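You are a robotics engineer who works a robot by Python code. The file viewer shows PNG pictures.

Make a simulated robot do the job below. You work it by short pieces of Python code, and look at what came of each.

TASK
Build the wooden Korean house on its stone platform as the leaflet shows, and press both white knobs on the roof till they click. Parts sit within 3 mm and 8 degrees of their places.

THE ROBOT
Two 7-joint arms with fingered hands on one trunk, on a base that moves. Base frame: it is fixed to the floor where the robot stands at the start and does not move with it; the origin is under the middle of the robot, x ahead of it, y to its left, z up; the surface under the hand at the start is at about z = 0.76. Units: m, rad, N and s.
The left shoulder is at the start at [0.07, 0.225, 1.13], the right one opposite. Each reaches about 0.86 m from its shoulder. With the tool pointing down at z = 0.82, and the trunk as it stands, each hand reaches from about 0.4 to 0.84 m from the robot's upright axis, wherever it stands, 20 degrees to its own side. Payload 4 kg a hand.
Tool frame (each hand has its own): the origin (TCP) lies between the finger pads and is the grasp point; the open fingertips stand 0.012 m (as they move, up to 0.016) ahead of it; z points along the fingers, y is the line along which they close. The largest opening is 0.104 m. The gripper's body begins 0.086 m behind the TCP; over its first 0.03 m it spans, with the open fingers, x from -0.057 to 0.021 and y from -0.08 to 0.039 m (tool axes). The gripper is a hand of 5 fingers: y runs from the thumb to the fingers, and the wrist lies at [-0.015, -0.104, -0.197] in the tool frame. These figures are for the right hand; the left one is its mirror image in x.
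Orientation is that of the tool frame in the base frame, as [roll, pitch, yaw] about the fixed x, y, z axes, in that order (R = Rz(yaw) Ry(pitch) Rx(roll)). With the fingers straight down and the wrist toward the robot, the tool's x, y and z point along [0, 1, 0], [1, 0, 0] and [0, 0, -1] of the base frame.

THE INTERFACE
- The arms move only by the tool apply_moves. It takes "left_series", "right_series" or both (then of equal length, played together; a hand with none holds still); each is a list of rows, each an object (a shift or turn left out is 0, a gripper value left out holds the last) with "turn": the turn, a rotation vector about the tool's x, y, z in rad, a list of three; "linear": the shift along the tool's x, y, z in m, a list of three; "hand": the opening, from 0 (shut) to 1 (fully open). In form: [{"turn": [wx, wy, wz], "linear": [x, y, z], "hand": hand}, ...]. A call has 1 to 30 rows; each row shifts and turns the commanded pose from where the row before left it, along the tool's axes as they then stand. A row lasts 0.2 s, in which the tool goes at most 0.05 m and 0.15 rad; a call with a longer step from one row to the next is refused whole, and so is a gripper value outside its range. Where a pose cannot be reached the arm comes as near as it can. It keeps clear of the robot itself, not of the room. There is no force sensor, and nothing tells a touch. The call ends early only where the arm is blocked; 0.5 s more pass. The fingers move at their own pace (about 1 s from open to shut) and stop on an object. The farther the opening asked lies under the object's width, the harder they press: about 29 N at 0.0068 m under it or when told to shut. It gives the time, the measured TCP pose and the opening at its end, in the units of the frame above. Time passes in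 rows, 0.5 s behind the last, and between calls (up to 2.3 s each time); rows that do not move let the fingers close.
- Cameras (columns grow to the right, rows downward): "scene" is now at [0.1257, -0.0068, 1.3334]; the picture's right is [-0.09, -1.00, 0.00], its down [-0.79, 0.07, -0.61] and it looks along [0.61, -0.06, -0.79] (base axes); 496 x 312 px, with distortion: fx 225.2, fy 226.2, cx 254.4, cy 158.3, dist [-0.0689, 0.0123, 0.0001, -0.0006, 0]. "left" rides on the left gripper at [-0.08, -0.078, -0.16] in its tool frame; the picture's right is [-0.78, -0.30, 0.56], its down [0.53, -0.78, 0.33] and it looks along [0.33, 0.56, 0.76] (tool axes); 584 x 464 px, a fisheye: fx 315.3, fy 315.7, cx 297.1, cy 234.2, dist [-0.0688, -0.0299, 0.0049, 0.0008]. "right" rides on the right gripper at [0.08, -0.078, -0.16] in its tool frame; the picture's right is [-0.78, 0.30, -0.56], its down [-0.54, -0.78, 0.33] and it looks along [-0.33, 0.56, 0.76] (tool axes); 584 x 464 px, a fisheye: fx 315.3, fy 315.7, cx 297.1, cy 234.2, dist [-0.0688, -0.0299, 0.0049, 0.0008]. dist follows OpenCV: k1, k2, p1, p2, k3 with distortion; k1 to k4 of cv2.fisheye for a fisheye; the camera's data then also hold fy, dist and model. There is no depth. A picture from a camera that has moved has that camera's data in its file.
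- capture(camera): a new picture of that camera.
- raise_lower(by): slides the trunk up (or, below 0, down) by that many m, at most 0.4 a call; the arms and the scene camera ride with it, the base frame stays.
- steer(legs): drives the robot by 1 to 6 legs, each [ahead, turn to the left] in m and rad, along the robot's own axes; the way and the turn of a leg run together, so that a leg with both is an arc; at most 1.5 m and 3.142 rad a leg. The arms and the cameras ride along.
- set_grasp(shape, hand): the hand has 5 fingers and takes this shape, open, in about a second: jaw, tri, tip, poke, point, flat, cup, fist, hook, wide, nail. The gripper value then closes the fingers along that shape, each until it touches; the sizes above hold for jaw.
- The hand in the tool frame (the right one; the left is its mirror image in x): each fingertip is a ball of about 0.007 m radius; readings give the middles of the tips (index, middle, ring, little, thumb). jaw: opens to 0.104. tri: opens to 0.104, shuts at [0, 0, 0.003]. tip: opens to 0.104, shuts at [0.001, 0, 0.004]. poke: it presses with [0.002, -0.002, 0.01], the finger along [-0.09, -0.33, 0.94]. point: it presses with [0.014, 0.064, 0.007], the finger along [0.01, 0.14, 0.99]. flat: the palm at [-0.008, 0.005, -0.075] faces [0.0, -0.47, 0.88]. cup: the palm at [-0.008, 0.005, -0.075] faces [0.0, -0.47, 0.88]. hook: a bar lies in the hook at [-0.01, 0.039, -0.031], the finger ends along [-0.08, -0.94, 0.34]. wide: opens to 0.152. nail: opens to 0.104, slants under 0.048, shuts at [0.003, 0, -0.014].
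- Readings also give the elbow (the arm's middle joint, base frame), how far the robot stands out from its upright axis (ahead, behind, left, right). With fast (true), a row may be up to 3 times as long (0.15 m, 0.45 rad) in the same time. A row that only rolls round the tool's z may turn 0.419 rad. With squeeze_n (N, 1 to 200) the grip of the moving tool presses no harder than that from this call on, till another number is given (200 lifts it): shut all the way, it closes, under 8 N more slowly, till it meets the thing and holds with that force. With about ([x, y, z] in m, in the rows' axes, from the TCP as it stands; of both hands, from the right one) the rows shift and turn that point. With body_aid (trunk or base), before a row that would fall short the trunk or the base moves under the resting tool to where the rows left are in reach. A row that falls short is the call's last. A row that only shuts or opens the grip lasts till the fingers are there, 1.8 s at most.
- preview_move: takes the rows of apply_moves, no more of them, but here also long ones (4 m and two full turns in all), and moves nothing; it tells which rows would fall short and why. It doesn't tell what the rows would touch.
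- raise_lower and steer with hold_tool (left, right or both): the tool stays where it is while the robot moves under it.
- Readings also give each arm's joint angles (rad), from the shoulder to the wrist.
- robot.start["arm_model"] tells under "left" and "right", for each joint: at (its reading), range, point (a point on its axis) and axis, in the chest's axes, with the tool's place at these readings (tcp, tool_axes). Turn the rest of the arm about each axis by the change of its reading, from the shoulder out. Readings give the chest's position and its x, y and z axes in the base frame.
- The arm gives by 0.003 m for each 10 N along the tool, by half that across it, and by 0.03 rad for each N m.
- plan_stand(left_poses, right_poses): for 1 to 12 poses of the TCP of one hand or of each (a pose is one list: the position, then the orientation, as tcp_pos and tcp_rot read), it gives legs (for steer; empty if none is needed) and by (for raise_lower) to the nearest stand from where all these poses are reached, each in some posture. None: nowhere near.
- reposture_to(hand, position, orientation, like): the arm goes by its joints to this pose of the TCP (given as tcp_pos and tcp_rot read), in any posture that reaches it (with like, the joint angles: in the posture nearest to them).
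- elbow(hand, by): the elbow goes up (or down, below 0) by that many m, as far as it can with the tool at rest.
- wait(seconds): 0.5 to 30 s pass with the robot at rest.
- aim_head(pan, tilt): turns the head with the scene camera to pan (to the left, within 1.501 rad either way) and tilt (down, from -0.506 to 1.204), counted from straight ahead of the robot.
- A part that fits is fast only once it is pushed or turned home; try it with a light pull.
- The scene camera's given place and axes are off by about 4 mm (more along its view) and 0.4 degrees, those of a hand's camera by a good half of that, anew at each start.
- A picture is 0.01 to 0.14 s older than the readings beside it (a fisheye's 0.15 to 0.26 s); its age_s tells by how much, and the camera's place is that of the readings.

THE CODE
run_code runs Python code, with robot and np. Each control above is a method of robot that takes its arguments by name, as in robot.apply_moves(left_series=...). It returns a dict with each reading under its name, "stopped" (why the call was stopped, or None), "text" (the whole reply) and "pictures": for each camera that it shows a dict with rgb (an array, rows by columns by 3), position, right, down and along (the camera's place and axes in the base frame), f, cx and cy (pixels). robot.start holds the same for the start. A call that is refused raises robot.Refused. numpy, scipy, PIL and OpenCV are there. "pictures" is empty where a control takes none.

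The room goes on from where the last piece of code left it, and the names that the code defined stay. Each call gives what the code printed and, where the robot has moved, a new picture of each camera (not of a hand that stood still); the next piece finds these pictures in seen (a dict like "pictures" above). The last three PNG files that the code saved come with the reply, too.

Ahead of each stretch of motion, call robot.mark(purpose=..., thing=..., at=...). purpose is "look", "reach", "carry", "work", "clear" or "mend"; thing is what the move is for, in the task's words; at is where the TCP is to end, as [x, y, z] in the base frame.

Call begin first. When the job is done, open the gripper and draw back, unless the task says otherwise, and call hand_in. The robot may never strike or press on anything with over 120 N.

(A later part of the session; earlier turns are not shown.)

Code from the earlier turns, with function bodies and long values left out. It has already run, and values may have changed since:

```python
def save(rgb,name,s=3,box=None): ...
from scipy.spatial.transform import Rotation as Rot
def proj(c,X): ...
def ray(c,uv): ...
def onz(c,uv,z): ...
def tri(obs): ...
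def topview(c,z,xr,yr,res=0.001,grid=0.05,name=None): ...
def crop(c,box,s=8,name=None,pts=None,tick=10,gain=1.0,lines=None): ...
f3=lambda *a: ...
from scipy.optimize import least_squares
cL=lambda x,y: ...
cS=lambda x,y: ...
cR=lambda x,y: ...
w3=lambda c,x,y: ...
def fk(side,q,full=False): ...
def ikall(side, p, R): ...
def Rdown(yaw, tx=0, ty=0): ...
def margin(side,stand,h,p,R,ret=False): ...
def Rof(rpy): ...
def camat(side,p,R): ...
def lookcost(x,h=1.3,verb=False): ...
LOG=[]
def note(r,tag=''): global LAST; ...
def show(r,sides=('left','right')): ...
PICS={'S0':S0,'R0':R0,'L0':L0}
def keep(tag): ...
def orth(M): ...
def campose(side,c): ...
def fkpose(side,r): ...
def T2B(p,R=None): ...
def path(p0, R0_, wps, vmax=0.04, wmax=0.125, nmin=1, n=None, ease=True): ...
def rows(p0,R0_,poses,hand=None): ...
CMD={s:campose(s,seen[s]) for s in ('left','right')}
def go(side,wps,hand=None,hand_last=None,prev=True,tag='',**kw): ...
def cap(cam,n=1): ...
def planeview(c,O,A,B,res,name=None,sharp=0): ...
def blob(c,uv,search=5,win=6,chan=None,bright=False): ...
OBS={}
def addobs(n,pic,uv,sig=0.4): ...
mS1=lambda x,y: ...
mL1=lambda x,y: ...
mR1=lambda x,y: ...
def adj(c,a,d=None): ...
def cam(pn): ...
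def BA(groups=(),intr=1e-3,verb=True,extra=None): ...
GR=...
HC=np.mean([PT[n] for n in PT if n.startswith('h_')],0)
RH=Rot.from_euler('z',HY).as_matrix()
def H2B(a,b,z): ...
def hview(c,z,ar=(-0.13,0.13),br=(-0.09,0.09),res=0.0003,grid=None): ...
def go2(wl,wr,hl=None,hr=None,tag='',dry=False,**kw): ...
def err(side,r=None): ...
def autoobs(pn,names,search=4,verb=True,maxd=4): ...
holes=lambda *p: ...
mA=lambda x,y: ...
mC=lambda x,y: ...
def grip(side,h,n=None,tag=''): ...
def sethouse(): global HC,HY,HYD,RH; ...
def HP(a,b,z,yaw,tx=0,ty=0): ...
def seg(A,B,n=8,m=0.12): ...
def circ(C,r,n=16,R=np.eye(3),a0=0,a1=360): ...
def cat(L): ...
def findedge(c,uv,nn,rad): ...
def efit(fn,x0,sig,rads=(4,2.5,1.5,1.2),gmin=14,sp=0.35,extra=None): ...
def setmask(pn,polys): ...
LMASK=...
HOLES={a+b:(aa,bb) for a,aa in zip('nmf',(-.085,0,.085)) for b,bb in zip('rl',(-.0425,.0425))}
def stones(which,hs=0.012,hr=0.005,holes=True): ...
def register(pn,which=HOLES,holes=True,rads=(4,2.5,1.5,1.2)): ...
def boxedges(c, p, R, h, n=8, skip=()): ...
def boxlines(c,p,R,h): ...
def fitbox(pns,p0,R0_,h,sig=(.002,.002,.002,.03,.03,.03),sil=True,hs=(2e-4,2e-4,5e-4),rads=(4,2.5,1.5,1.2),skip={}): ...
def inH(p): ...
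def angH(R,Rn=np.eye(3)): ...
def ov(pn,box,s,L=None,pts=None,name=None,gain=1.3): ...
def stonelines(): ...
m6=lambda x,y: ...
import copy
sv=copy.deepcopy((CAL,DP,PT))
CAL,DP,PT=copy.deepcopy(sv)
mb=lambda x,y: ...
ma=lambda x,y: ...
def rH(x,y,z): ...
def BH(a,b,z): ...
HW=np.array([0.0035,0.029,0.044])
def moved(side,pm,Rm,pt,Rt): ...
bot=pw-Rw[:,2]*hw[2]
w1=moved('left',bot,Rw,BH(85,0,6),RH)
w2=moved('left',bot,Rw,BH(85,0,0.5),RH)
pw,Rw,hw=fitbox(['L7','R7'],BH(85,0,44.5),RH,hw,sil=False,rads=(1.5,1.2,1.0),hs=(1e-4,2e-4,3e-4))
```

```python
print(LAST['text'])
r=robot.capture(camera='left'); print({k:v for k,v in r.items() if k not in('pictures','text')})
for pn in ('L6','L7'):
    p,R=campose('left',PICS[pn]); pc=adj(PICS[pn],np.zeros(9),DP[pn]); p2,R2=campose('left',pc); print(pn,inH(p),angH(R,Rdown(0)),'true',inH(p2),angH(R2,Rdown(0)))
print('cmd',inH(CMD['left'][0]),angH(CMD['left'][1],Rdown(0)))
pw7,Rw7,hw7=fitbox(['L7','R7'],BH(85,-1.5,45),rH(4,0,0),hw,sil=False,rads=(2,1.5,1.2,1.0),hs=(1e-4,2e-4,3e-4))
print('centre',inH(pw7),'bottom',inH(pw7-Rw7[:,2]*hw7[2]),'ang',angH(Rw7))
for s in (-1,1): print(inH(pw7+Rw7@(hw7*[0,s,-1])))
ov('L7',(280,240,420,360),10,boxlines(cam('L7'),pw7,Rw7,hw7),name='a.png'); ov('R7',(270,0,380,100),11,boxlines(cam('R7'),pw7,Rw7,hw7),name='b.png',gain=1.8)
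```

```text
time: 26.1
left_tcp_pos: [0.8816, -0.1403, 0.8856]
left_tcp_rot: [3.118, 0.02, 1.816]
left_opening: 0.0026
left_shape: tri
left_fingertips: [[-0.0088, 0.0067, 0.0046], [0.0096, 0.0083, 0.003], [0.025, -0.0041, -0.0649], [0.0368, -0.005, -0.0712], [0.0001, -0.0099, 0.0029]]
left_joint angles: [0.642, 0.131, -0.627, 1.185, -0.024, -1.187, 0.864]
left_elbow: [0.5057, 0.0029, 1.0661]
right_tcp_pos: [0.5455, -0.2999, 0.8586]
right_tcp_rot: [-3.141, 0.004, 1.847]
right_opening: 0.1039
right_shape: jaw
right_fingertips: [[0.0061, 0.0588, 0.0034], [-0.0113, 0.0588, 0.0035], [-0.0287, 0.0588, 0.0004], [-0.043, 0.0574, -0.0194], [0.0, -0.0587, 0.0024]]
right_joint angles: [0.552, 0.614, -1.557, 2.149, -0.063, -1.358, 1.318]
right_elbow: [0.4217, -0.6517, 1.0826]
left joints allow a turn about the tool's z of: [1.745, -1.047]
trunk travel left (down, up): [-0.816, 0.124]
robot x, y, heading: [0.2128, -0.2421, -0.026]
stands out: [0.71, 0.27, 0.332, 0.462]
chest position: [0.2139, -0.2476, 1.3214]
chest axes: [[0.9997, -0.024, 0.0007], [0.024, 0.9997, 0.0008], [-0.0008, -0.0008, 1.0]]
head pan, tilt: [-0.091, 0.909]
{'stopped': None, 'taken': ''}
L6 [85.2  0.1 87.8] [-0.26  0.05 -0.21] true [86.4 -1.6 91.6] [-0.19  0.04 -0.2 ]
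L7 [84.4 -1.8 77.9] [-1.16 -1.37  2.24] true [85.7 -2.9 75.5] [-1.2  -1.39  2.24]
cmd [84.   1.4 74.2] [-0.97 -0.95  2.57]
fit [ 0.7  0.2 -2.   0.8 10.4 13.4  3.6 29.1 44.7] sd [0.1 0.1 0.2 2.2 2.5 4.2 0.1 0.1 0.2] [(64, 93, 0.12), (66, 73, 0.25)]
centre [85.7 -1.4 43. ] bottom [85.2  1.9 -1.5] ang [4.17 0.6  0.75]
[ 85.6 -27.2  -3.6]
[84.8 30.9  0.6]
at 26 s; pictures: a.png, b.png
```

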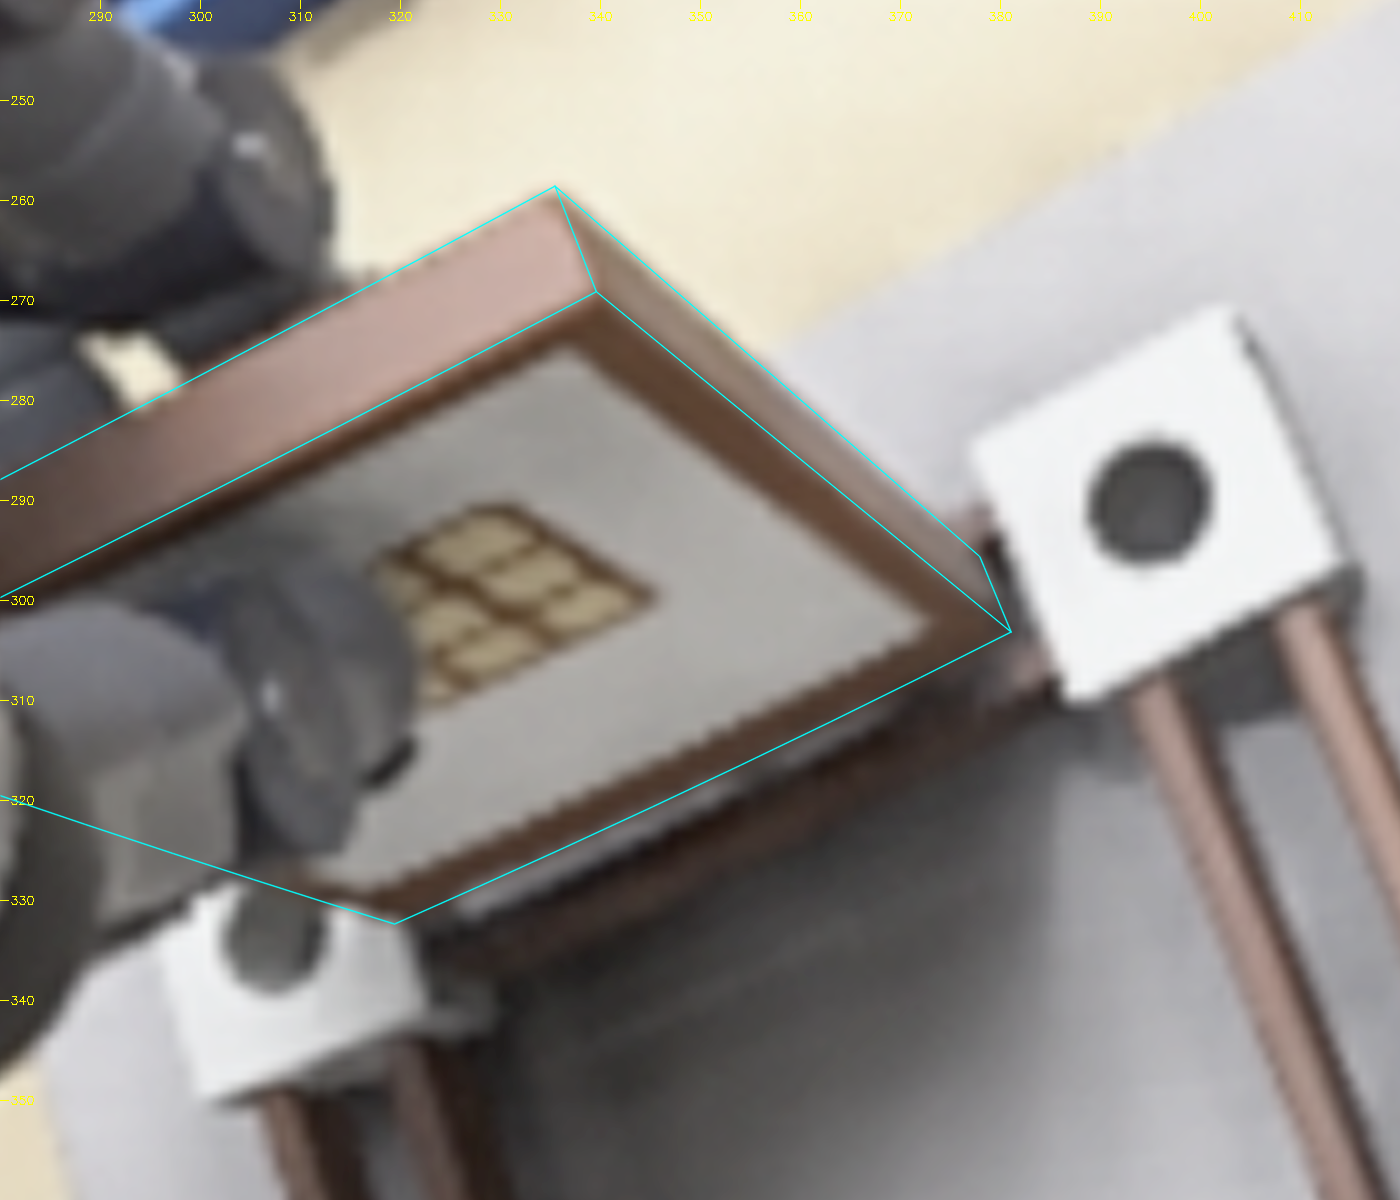

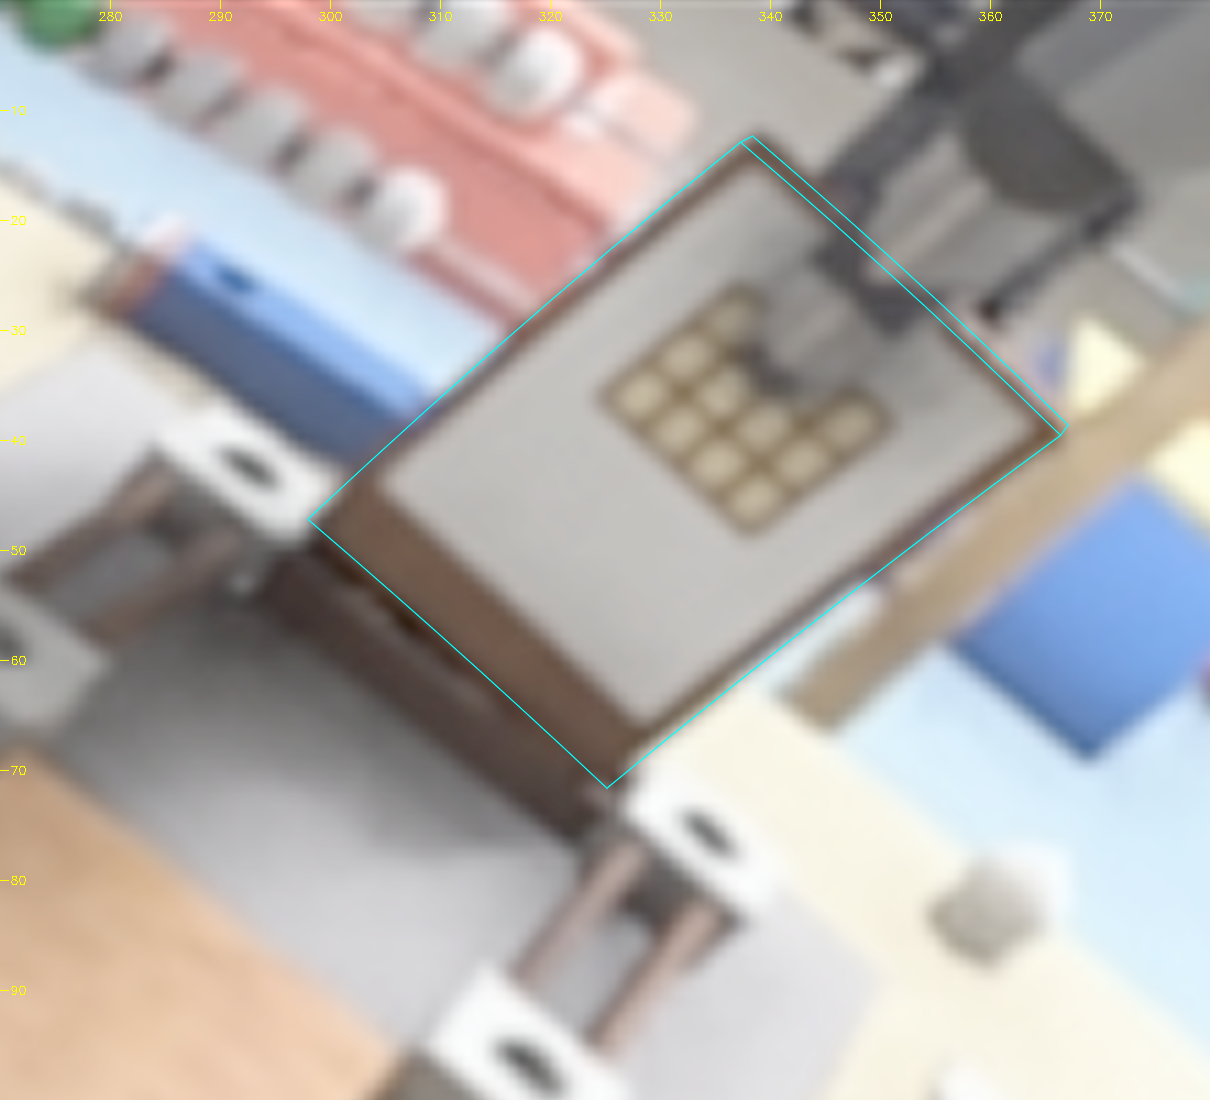

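```python
print([l[1]['time'] for l in LOG])
r=note(robot.wait(seconds=0.5)); err('left'); print(r['time'],r['left_tcp_pos'])
PICS['L8']=cap('left',1); PICS['R8']=cap('right',1); setmask('L8',LMASK)
register('L8',['fr','mr','ml','nr']); register('R8')
def handtrue(pn,side='left',Rn=Rdown(0)):
    p,R=campose(side,PICS[pn]); pc=adj(PICS[pn],np.zeros(9),DP[pn]); p2,R2=campose(side,pc); print(pn,'place',inH(p),angH(R,Rn),'true',inH(p2),angH(R2,Rn),'cmd',inH(CMD[side][0]),angH(CMD[side][1],Rn))
handtrue('L8')
pw,Rw,hw=fitbox(['L8','R8'],pw7,Rw7,hw,sil=False,rads=(2,1.5,1.2,1.0),hs=(1e-4,2e-4,3e-4))
print('centre',inH(pw),'bottom',inH(pw-Rw[:,2]*hw[2]),'ang',angH(Rw))
ov('L8',(280,240,420,360),10,boxlines(cam('L8'),pw,Rw,hw),name='a.png'); ov('R8',(270,0,380,100),11,boxlines(cam('R8'),pw,Rw,hw),name='b.png',gain=1.8)
```

```text
[2.9, 9.6, 12.4, 13.3, 17.4, 18.5, 19.8, 21.1, 25.1, 26.1]
left read-cmd mm [ 1.  -2.7  5.3] fk-cmd [-0.5 -3.7  6.4] rot mrad [-3.5 -6.1 -5.7] open 0.0036
26.8 [0.8818, -0.1391, 0.8846]
L8 reg [ 1.   -0.26 -3.16 -0.38 -0.17 -0.02 12.02  5.27] [(101, 128, 0.07)]
R8 reg [-0.68 -0.03 -2.03  0.64 -0.69 -0.54 12.18  4.69] [(185, 192, 0.17)]
L8 place [84.4 -1.8 78.9] [-1.21 -1.43  2.26] true [85.3 -2.3 75.8] [-1.23 -1.44  2.26] cmd [84.   1.4 74.2] [-0.97 -0.95  2.57]
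fit [ -0.5   0.4   0.8  -5.8 -10.3  -0.9   3.6  29.1  45. ] sd [0.1 0.1 0.2 2.1 2.1 3.8 0.  0.1 0.2] [(66, 93, 0.1), (65, 73, 0.24)]
centre [85.2 -0.9 43.9] bottom [85.2  2.  -1. ] ang [3.72 0.1  0.71]
at 27 s; pictures: scene, a.png, b.png
```

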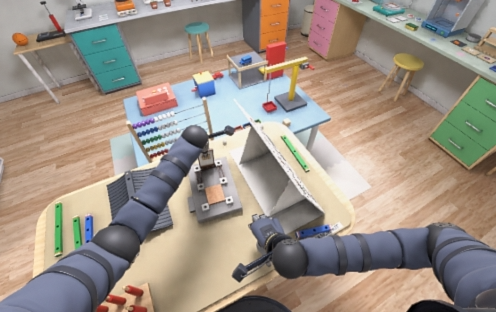

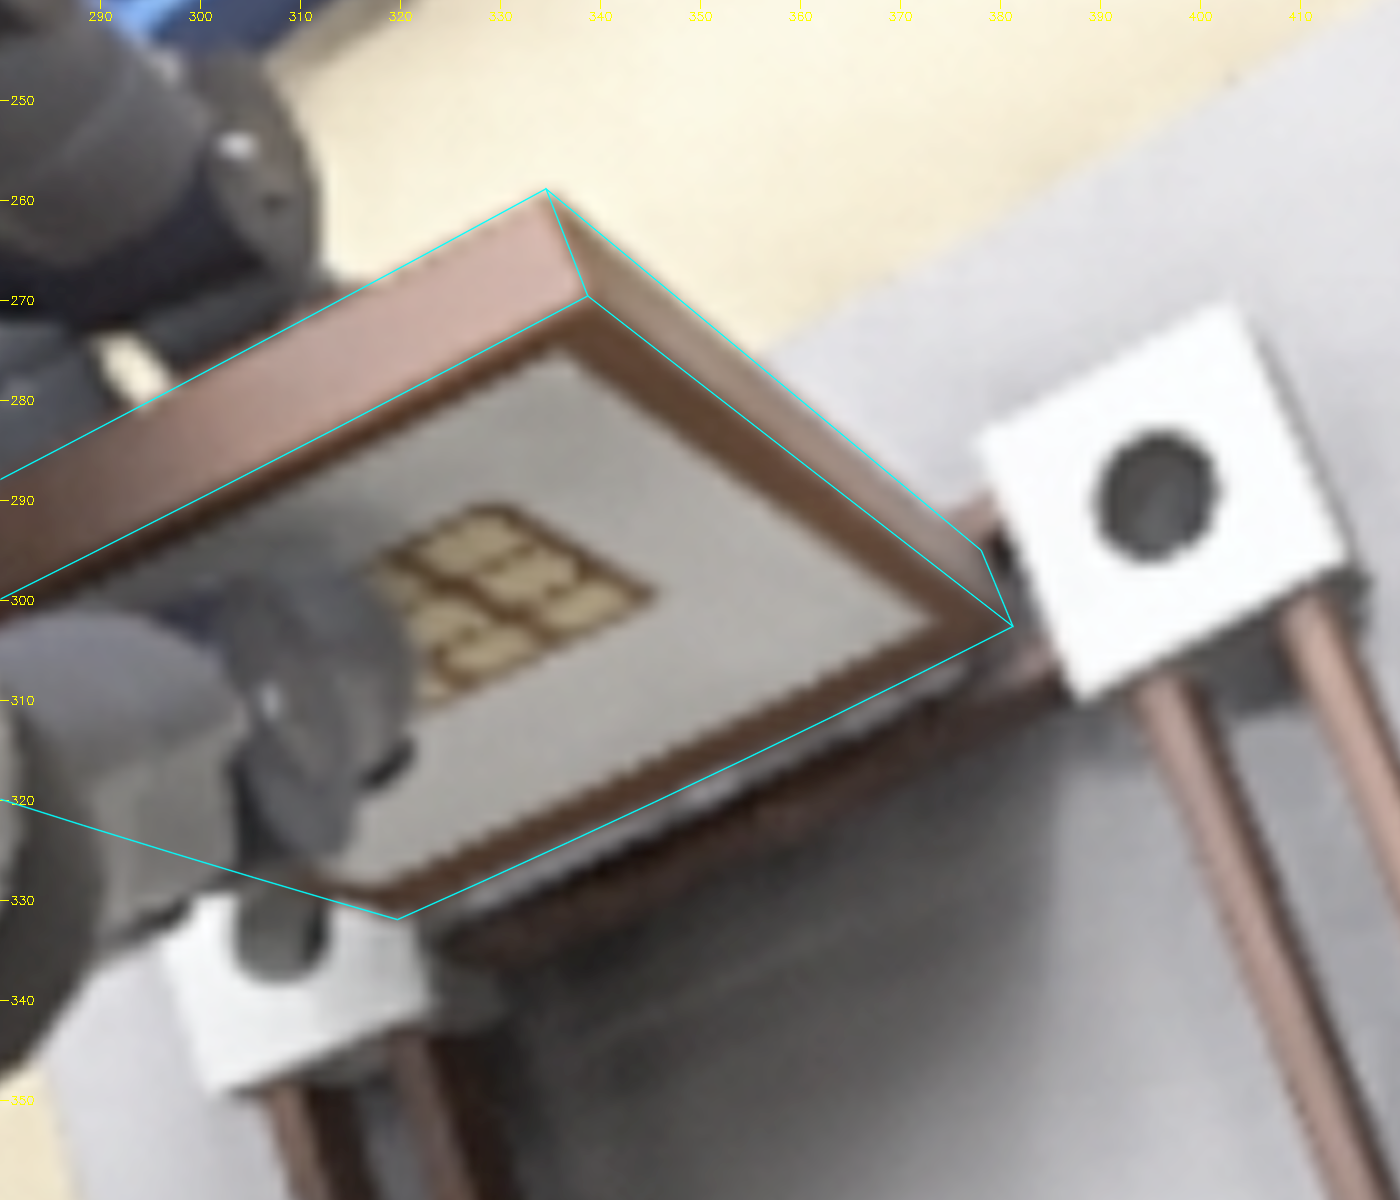

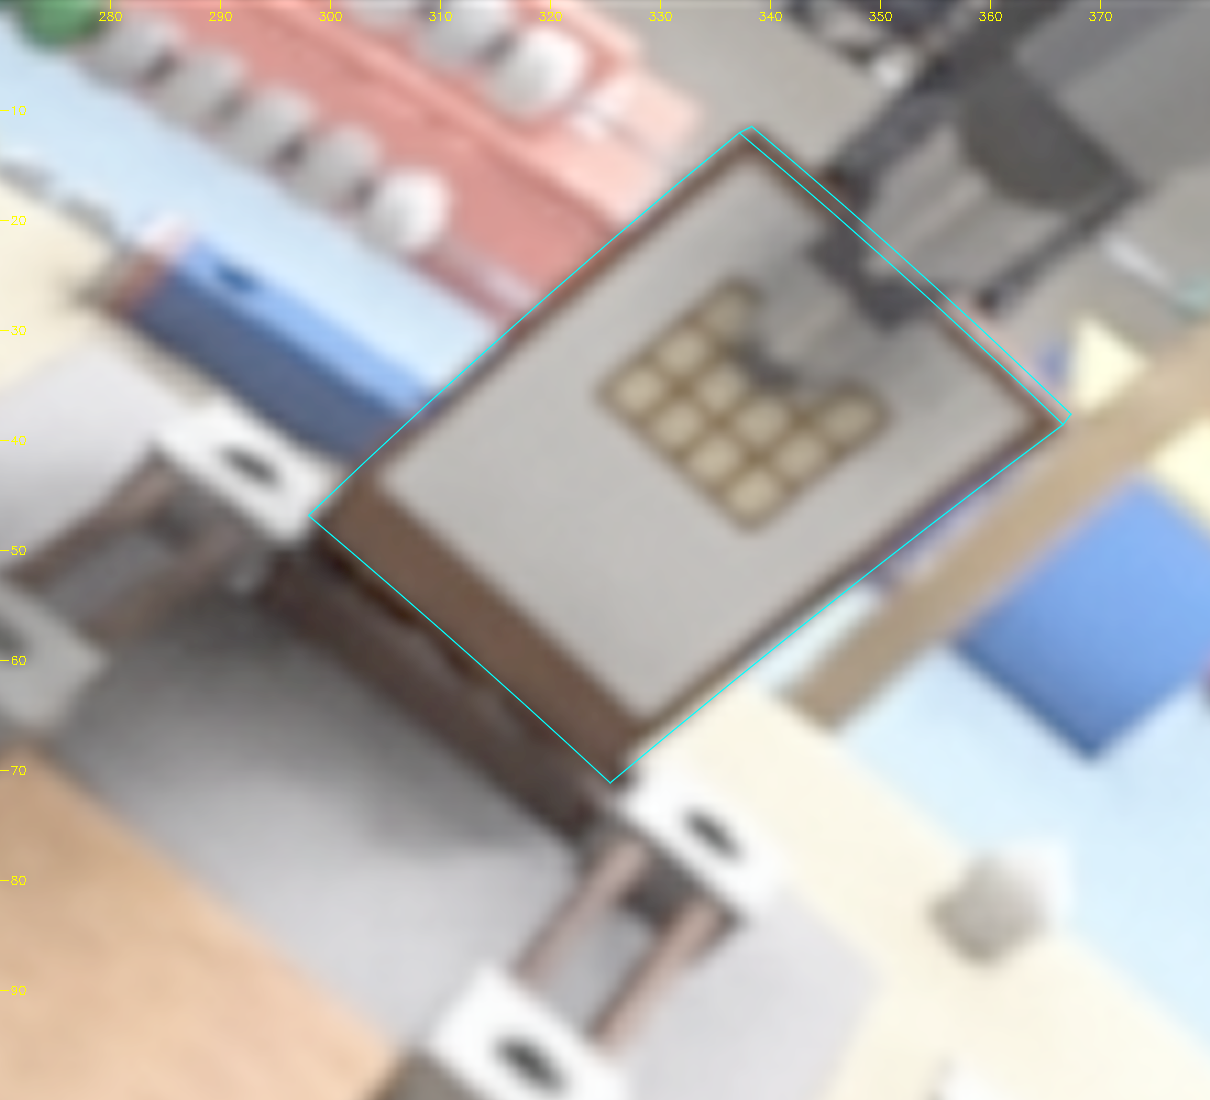

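```python
import inspect
LOOSE={'L3':4,'R3':3,'L6':5,'R2':3,'L1':2,'R1':2,'S1':2}
def BA(groups=GR,verb=True):
    names=[n for n in OBS if len(OBS[n])>=2]; pics=sorted({p for n in names for p in OBS[n]})
    for n in names:
        if n not in PT: PT[n]=tri([(cam(p),v[0]) for p,v in OBS[n].items()])[0]
    x0=np.r_[np.concatenate([CAL[k][:6] for k in 'SLR']),np.concatenate([DP.get(p,np.zeros(6)) for p in pics]),np.concatenate([PT[n] for n in names])]
    npz=18+6*len(pics); ix={n:i for i,n in enumerate(names)}
    per={p:([ix[n] for n in names if p in OBS[n]],np.array([OBS[n][p][0] for n in names if p in OBS[n]]),np.array([OBS[n][p][1] for n in names if p in OBS[n]])) for p in pics}
    sg={'S':np.r_[.003,.003,.006,[.006]*3],'L':np.r_[.0018,.0018,.003,[.0035]*3]};sg['R']=sg['L']
    sp=np.array([np.r_[[.0008]*3,[.001]*3]*LOOSE.get(p,1) for p in pics]); hi=[ix['h_'+k] for k in HOLES]; M_=np.array(list(HOLES.values()))
    DM=np.linalg.norm(M_[:,None]-M_[None],axis=2); iu=np.triu_indices(6,1)
    def res(x,sep=False):
        X=x[npz:].reshape(-1,3); r=[]
        for i,p in enumerate(pics):
            k='SLR'.index(p[0]); c=adj(PICS[p],np.r_[x[6*k:6*k+6],0,0,0],x[18+6*i:24+6*i]); I,uv,s=per[p]
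            r.append(((proj(c,X[I])-uv)/s[:,None]).ravel())
        if sep: return r
        r=[np.sign(a)*np.sqrt(2*4*(np.sqrt(1+a*a/4)-1)) for a in r]
        for k,kk in enumerate('SLR'): r.append(x[6*k:6*k+6]/sg[kk])
        r.append((x[18:npz].reshape(-1,6)/sp).ravel())
        for g,s in groups:
            I=[ix[n] for n in names if any(n.startswith(a) for a in g)]
            if len(I)>1: z=X[I,2]; r.append((z-z.mean())/s)
        r.append((np.linalg.norm(X[hi][:,None]-X[hi][None],axis=2)-DM)[iu]/0.0003)
        return np.concatenate(r)
    o=least_squares(res,x0,x_scale=1e-3,max_nfev=25); x=o.x
    for k,kk in enumerate('SLR'): CAL[kk]=np.r_[x[6*k:6*k+6],0,0,0]
    for i,p in enumerate(pics): DP[p]=x[18+6*i:24+6*i]
    for n,i in ix.items(): PT[n]=x[npz+3*i:npz+3*i+3]
    print('cost',o.cost,len(o.fun)-len(x))
    if verb:
        for kk in 'SLR': print(kk,np.round(CAL[kk][:6]*1000,1))
        for p,r in zip(pics,res(x,True)):
            r=r.reshape(-1,2); print(p,np.round(DP[p]*1000,1),'rms %.2f'%np.sqrt((r**2).mean()),[(names[per[p][0][i]],np.round(r[i],1).tolist()) for i in range(len(r)) if np.abs(r[i]).max()>2.5])
def addholes(pn,which):
    c=cam(pn)
    for k in which: addobs('h_'+k,pn,proj(c,H2B(*HOLES[k],HC[2])),0.25)
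addholes('L8',['fr','mr','ml','fl']); addholes('R8',HOLES)
BA(); sethouse()
register('L8',['fr','mr','ml','nr']); register('R8'); handtrue('L8')
pw,Rw,hw=fitbox(['L8','R8'],BH(85.2,-0.9,43.9),rH(3.7,0.1,0.7),hw,sil=False,rads=(1.2,1.0),hs=(1e-4,2e-4,3e-4))
print('centre',inH(pw),'bottom',inH(pw-Rw[:,2]*hw[2]),'ang',angH(Rw))
def truehand(pn,side='left'): return campose(side,adj(PICS[pn],np.zeros(9),DP[pn]))
def inhand(pn,p,R,side='left'):
    ph,Rh=truehand(pn,side); return Rh.T@(p-ph),Rh.T@R
def handfor(ih,pt,Rt):
    Rh=Rt@ih[1].T; return pt-Rh@ih[0],Rh
ih=inhand('L8',pw-Rw[:,2]*hw[2],Rw); print(ih[0])
def settle(): return note(robot.wait(seconds=0.5))
def shots(tag,cams='LR'):
    settle()
    for k in cams: PICS[k+tag]=cap({'L':'left','R':'right','S':'scene'}[k])
    if 'L' in cams: setmask('L'+tag,LMASK)
robot.mark(purpose='mend',thing='window wall',at=list(handfor(ih,BH(85,0,3),RH)[0]))
p,R=CMD['left']; w2=handfor(ih,BH(85,0,3.5),RH); print(inH(w2[0]))
go('left',[(p+[0,0,0.007]+RH@np.array([0,-0.002,0]),R),w2],vmax=0.008,wmax=0.03)
shots('9'); err('left')
register('L9',['fr','mr','ml','nr']); register('R9'); handtrue('L9')
ph,Rh=truehand('L9'); 
pw,Rw,hw=fitbox(['L9','R9'],ph+Rh@(ih[0]+ih[1][:,2]*hw[2]),Rh@ih[1],hw,sil=False,rads=(2.5,1.5,1.2,1.0),hs=(1e-4,2e-4,3e-4))
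print('centre',inH(pw),'bottom',inH(pw-Rw[:,2]*hw[2]),'ang',angH(Rw))
ov('L9',(280,240,420,360),10,boxlines(cam('L9'),pw,Rw,hw),name='a.png'); ov('R9',(270,0,380,100),11,boxlines(cam('R9'),pw,Rw,hw),name='b.png',gain=1.8)
```

```text
cost 39.21629128433935 383
S [ 0.5 -1.   7.7 -0.3  4.7 -2. ]
L [ 0.3 -0.4  1.5  1.3  1.   1.7]
R [ 0.7  1.2 -2.5 -0.1 -0.5  0.4]
L0 [-0.3  0.5  0.1  0.2 -0.2  0.1] rms 0.38 []
L1 [-0.4  0.3 -1.5 -0.2  1.5 -1. ] rms 0.42 []
L3 [ 0.5 -0.8 -0.2  0.  -0.6  0.7] rms 0.22 []
L6 [ 1.2 -1.4  6.9  0.2  0.2  0.6] rms 0.23 []
L8 [ 0.5 -0.4 -0.  -0.1 -0.2 -0.1] rms 0.07 []
R0 [-0.5 -0.5  0.1 -0.  -0.2 -0.7] rms 0.39 []
R1 [ 0.4  0.1  0.2 -0.2  0.4  2.4] rms 0.33 []
R2 [ 0.6  1.   0.4  0.5 -0.3 -1. ] rms 0.23 []
R3 [1.6 0.9 1.7 0.2 0.2 0.7] rms 0.29 []
R8 [-0.2  0.2 -0.2  0.1  0.2  0.1] rms 0.08 []
S0 [-0.  -0.2  0.3 -0.3 -0.   0. ] rms 0.39 []
S1 [ 0.6  0.6 -1.3  0.7  0.2 -0.3] rms 0.49 []
house [ 0.6922 -0.4261  0.8077] -8.752229982879546 scale 0.9999144194528046
L8 reg [ 0.68 -0.49 -0.07  0.33  0.37  0.14 12.02  5.28] [(100, 128, 0.07)]
R8 reg [-0.18  0.22 -0.25  0.47  0.17 -0.15 12.18  4.69] [(185, 192, 0.16)]
L8 place [84.5 -2.  76.4] [-1.21 -1.43  2.24] true [85.  -2.5 76.3] [-1.19 -1.42  2.24] cmd [84.1  1.2 71.6] [-0.97 -0.95  2.54]
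fit [-0.1 -0.   0.1  2.1 -4.4  1.1  3.6 29.1 45.2] sd [0.1 0.1 0.2 2.1 2.  3.8 0.  0.1 0.2] [(66, 93, 0.11), (65, 73, 0.24)]
centre [85.1 -0.9 44. ] bottom [85.2  2.1 -1.1] ang [ 3.76 -0.17  0.77]
[ 0.00621029 -0.00147704  0.07724737]
[85.   0.5 81. ]
left read-cmd mm [-0.1  1.4 -0.3] fk-cmd [-1.   1.3 -1.2] rot mrad [0.9 1.5 0.6] open 0.0023
L9 reg [ 0.6  -0.87 -0.52  0.23  0.93  1.18 12.02  5.31] [(98, 128, 0.09)]
R9 reg [ 0.57 -0.55 -0.74  0.28 -0.52  0.88 12.17  4.71] [(184, 192, 0.09)]
L9 place [84.6  0.2 80.3] [-4.94 -1.2   1.57] true [84.8 -0.6 79.7] [-4.91 -1.16  1.64] cmd [85.   0.5 81. ] [-4.95 -1.16  1.52]
fit [  0.9  -1.1  -0.7 -61.8 -48.3 -73.    3.6  29.1  45.5] sd [0.1 0.1 0.2 2.2 1.8 3.6 0.  0.1 0.2] [(67, 96, 0.12), (67, 75, 0.17)]
centre [85.4 -2.3 46.7] bottom [86.9 -5.5  1.3] ang [-4.   -1.97 -4.07]
at 29 s; pictures: scene, left, a.png, b.png
```

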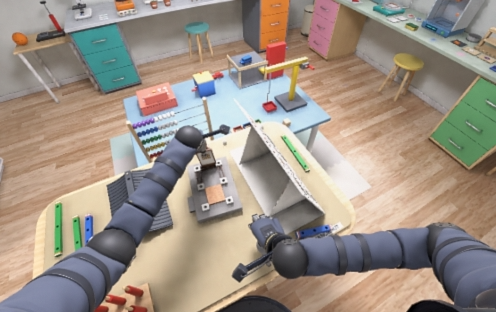

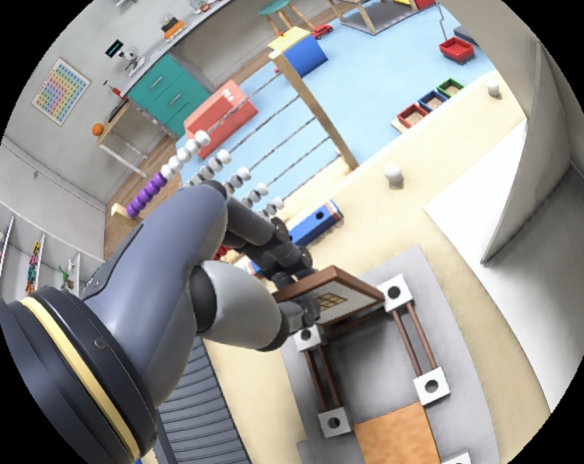

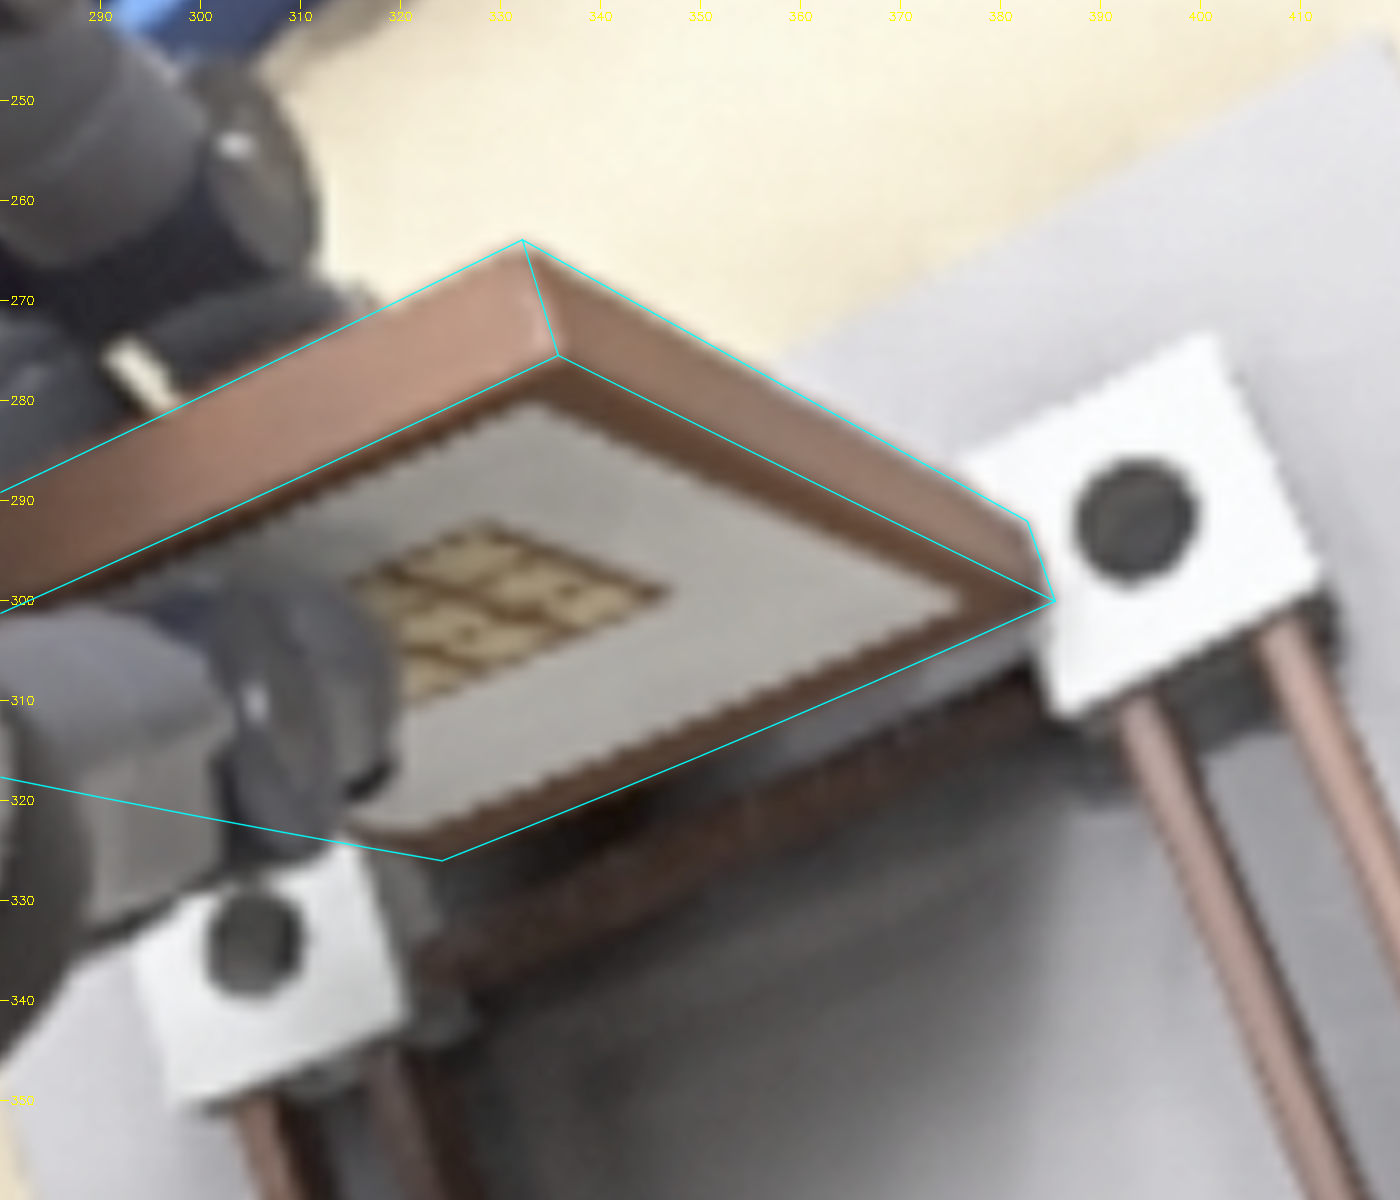

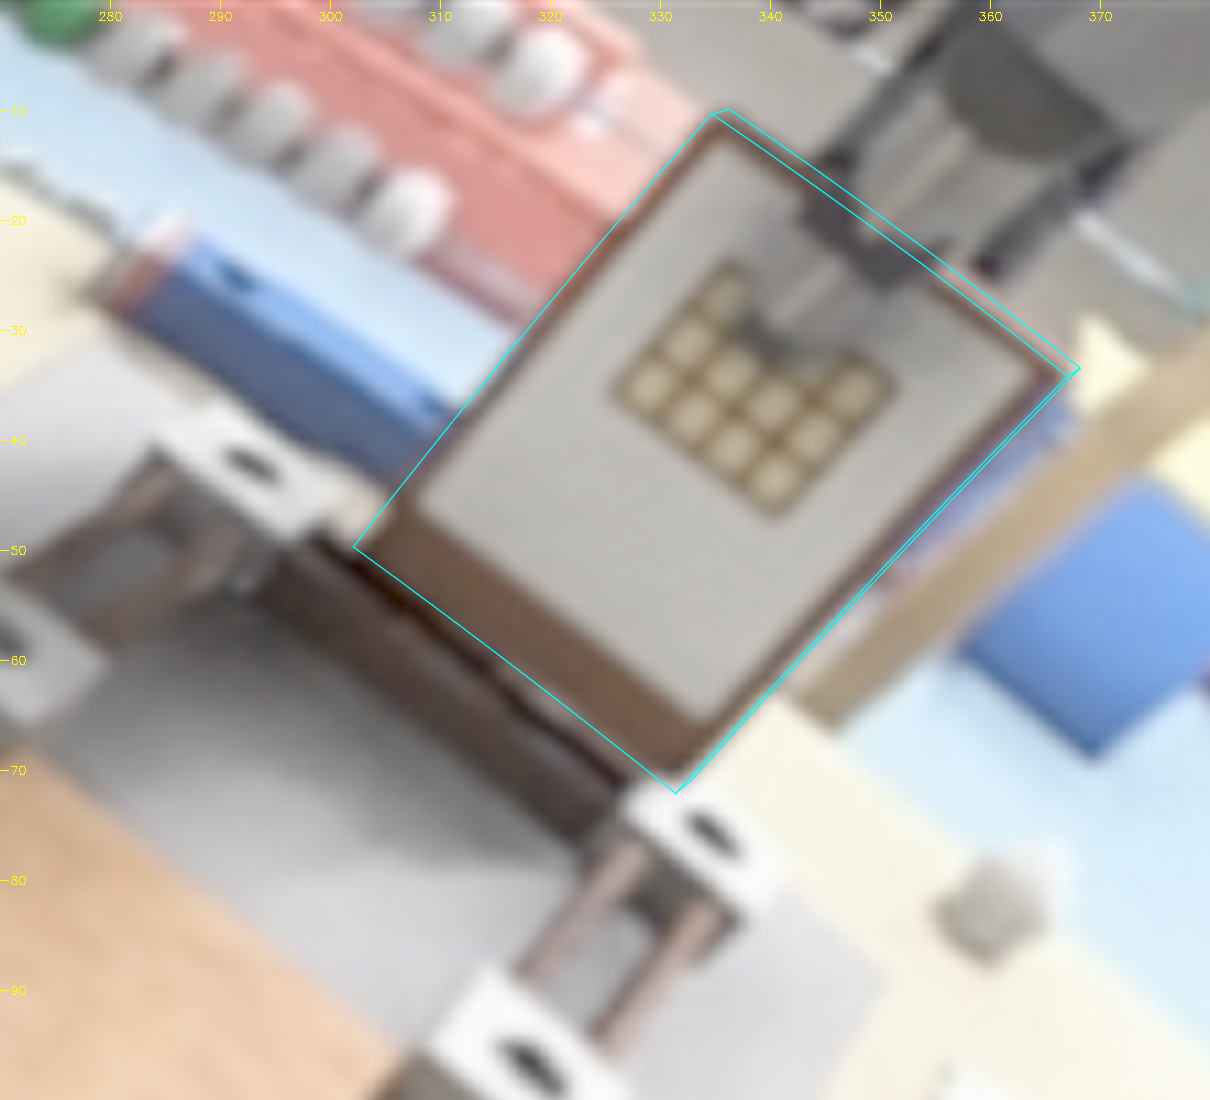

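```python
def fitheld(tag,ih,h,cams='LR',rads=(2.5,1.5,1.2,1.0),regL=('fr','mr','ml','nr'),regR=HOLES,hs=(1e-4,2e-4,1e-4)):
    register('L'+tag,regL); register('R'+tag,regR); handtrue('L'+tag)
    ph,Rh=truehand('L'+tag); Rg=Rh@ih[1]
    pw,Rw,hw=fitbox([k+tag for k in cams],ph+Rh@ih[0]+Rg[:,2]*h[2],Rg,h,sil=False,rads=rads,hs=hs)
    return pw,Rw,hw
pw,Rw,hw=fitbox(['L9','R9'],pw+[0,0,0.001],Rw,HW,sil=False,rads=(1.2,1.0),hs=(1e-4,2e-4,1e-4))
bot=pw-Rw[:,2]*hw[2]; print('bottom',inH(bot),'ang',angH(Rw))
ih=inhand('L9',bot,Rw)
w=moved('left',bot,Rw,BH(85,0,3.5),RH)
go('left',[w],vmax=0.008,wmax=0.04)
shots('10'); err('left'); print(LAST['left_fingertips'])
pw,Rw,hw=fitheld('10',ih,HW); bot=pw-Rw[:,2]*hw[2]; print('bottom',inH(bot),'ang',angH(Rw))
ov('L10',(280,240,420,360),10,boxlines(cam('L10'),pw,Rw,hw),name='a.png'); ov('R10',(270,0,380,100),11,boxlines(cam('R10'),pw,Rw,hw),name='b.png',gain=1.8)
```

```text
fit [ 0.3  0.2 -1.6 -9.3 10.2 -2.   3.6 29.  44. ] sd [0.1 0.1 0.2 1.9 1.6 3.6 0.  0.1 0.1] [(65, 93, 0.14), (84, 93, 0.22)]
bottom [86.6 -5.6  2.1] ang [-4.43 -1.3  -4.15]
left read-cmd mm [0.2 1.6 0.3] fk-cmd [-1.8  1.4 -0.5] rot mrad [-1.6  3.1  1.3] open 0.0022
[[-0.0083, 0.0073, 0.0041], [0.0075, 0.0094, 0.0036], [0.025, -0.0041, -0.0649], [0.0368, -0.005, -0.0712], [-0.0006, -0.0092, 0.0027]]
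L10 reg [ 0.41 -1.21  0.87  0.08  0.24 -0.15 12.06  5.23] [(100, 128, 0.08)]
R10 reg [ 6.200e-01 -6.900e-01 -6.300e-01  7.800e-01  1.000e-02  1.010e+00
  1.219e+01  4.730e+00] [(184, 192, 0.1)]
L10 place [84.6  0.  81.5] [-0.65 -0.07  5.7 ] true [84.8 -1.3 82.4] [-0.65 -0.06  5.69] cmd [84.9 -0.1 82.6] [-0.47 -0.1   5.68]
fit [ 0.5 -0.4 -0.3 -0.4 -3.8 14.5  3.6 29.1 44. ] sd [0.1 0.1 0.2 2.1 1.5 3.8 0.  0.1 0.1] [(67, 93, 0.13), (65, 73, 0.13)]
bottom [85.5 -1.   4.4] ang [-0.29 -0.18  0.73]
at 31 s; pictures: scene, left, a.png, b.png
```

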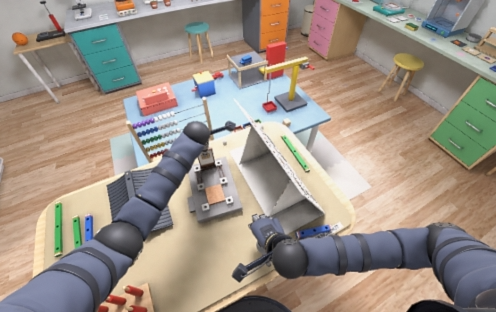

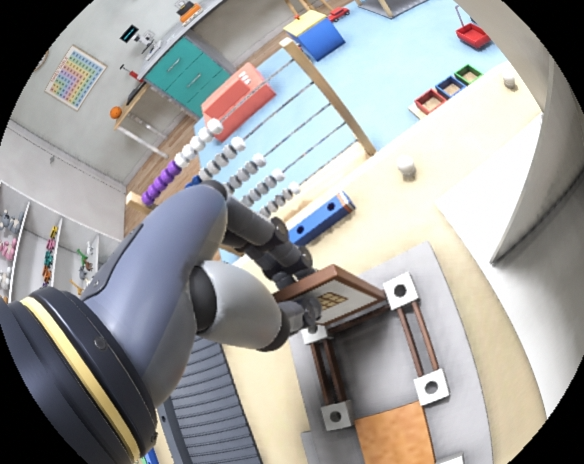

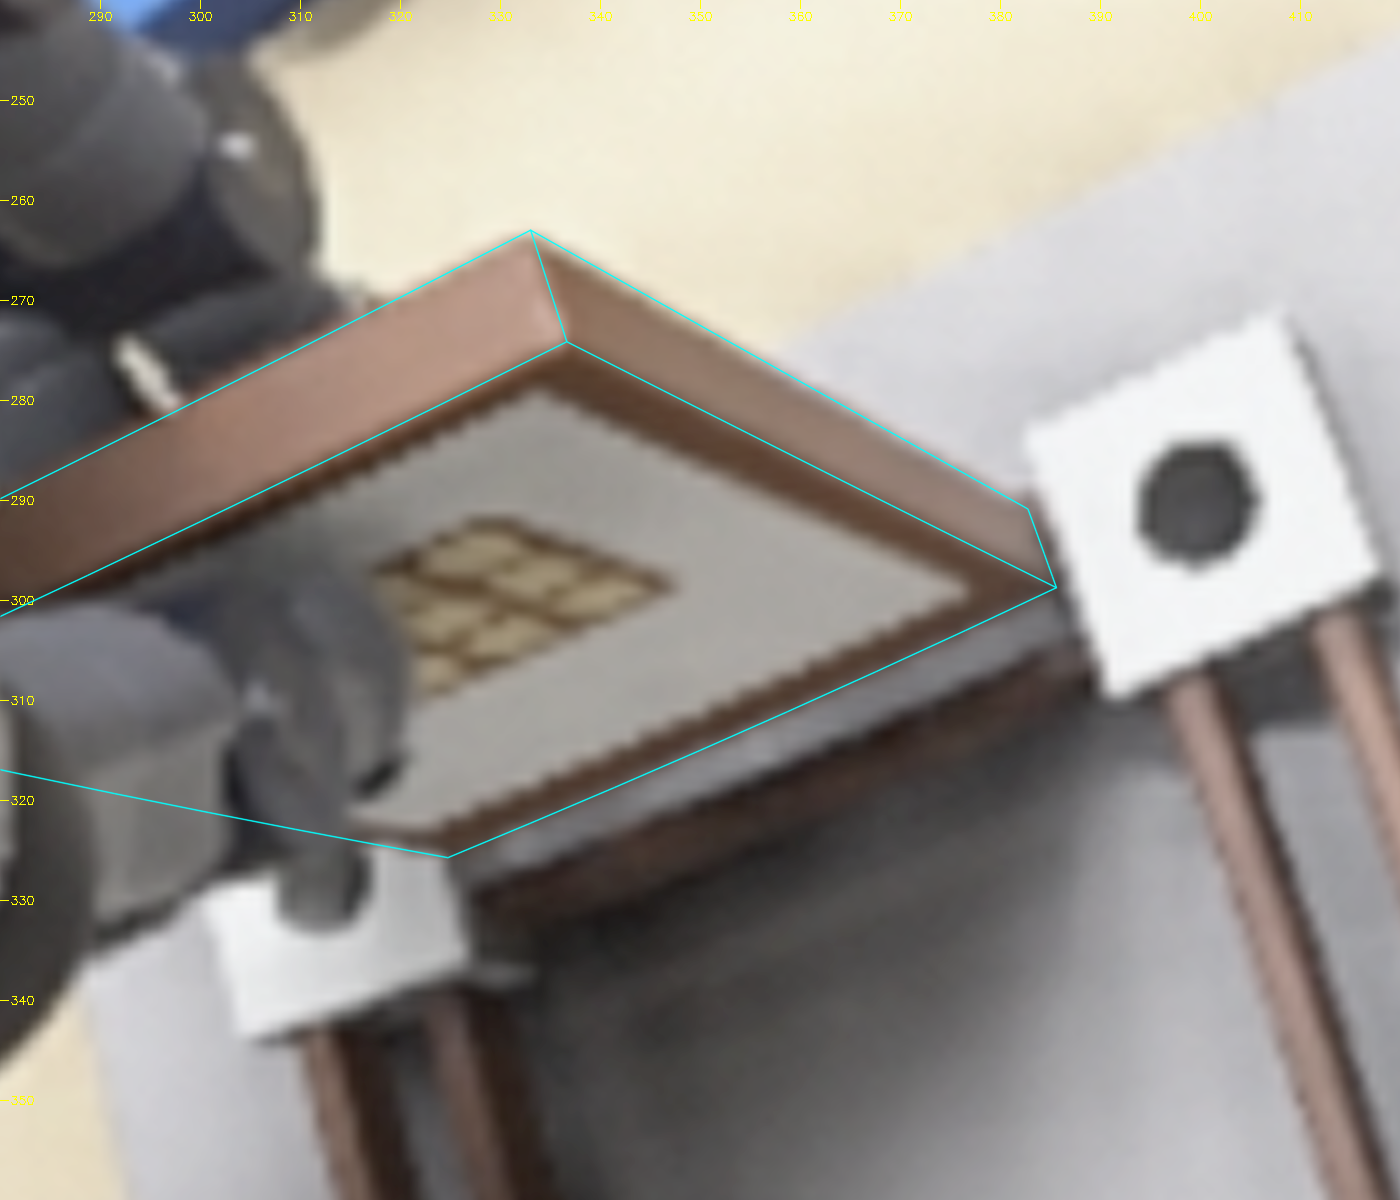

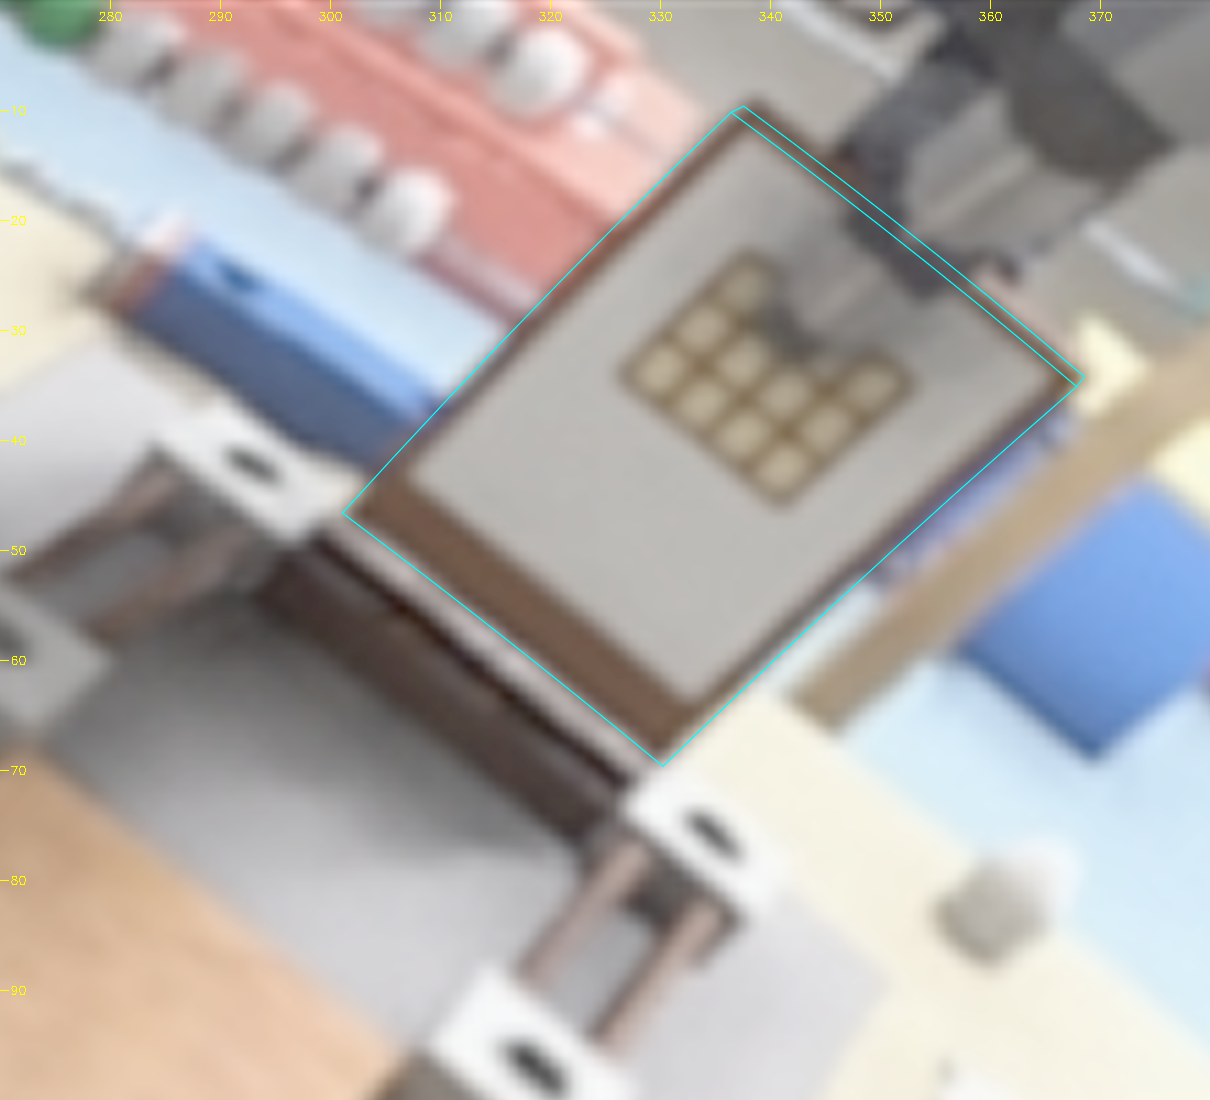

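```python
for n,o in {'nr':[('R3',[180+857/7,10+1158/7]),('L1',mL1(1163,440)),('R0',cR(857,1330)[1])],'nl':[('R3',[180+72/7,10+541/7]),('L1',mL1(966,683)),('R0',cR(176,1030)[1])],'fr':[('R3',[180+1190/7,10+555/7]),('L6',m6(979,232)),('L1',mL1(851,156))]}.items():
    X,r=tri([(cam(p),uv) for p,uv in o]); print(n,inH(X),r)
robot.mark(purpose='carry',thing='window wall',at=list(H2B(0.085,0,0.871)))
w1=moved('left',bot,Rw,BH(85,0,2.5),RH); w2=moved('left',bot,Rw,BH(85,0,-10.5),RH)
go('left',[w1,w2],vmax=0.004,wmax=0.02)
ih=inhand('L10',bot,Rw)
shots('11'); err('left')
pw,Rw,hw=fitheld('11',ih,HW); bot=pw-Rw[:,2]*hw[2]; print('bottom',inH(bot),'ang',angH(Rw))
ov('L11',(280,240,420,360),10,boxlines(cam('L11'),pw,Rw,hw),name='a.png'); ov('R11',(270,0,380,100),11,boxlines(cam('R11'),pw,Rw,hw),name='b.png',gain=1.8)
```

```text
nr [-119.   -79.2  -14.7] [array([-0.2, -0.2]), array([ 0.2, -0.3]), array([-0.3, -0. ])]
nl [-120.    78.4  -14.4] [array([-0.1,  0. ]), array([ 0. , -0.1]), array([ 0.1, -0. ])]
fr [118.1 -78.7 -13.9] [array([0.5, 0.5]), array([-0.5,  1. ]), array([-0.3, -0.1])]
left read-cmd mm [ 0.2 -0.3  7.3] fk-cmd [ 0.6 -1.3  7.3] rot mrad [ -6.9 -11.4  -0.9] open 0.003
L11 reg [ 0.85 -0.61 -0.22 -0.33 -0.06  0.   12.07  5.28] [(97, 128, 0.07)]
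R11 reg [-0.37  0.38  0.76 -0.63 -0.54  0.26 12.2   4.74] [(186, 192, 0.09)]
L11 place [84.9 -0.2 74.6] [-0.55 -0.56  4.9 ] true [85.6 -1.1 74.4] [-0.57 -0.55  4.9 ] cmd [84.7  0.6 67.7] [-0.17  0.06  4.95]
fit [-0.9 -0.1  1.9 -6.2  4.6 -3.3  3.5 29.1 43.9] sd [0.1 0.1 0.2 2.  1.6 3.8 0.  0.1 0.1] [(66, 93, 0.13), (67, 73, 0.24)]
bottom [85.8 -0.9 -1.6] ang [-0.48 -0.34 -0.25]
at 33 s; pictures: scene, left, a.png, b.png
```

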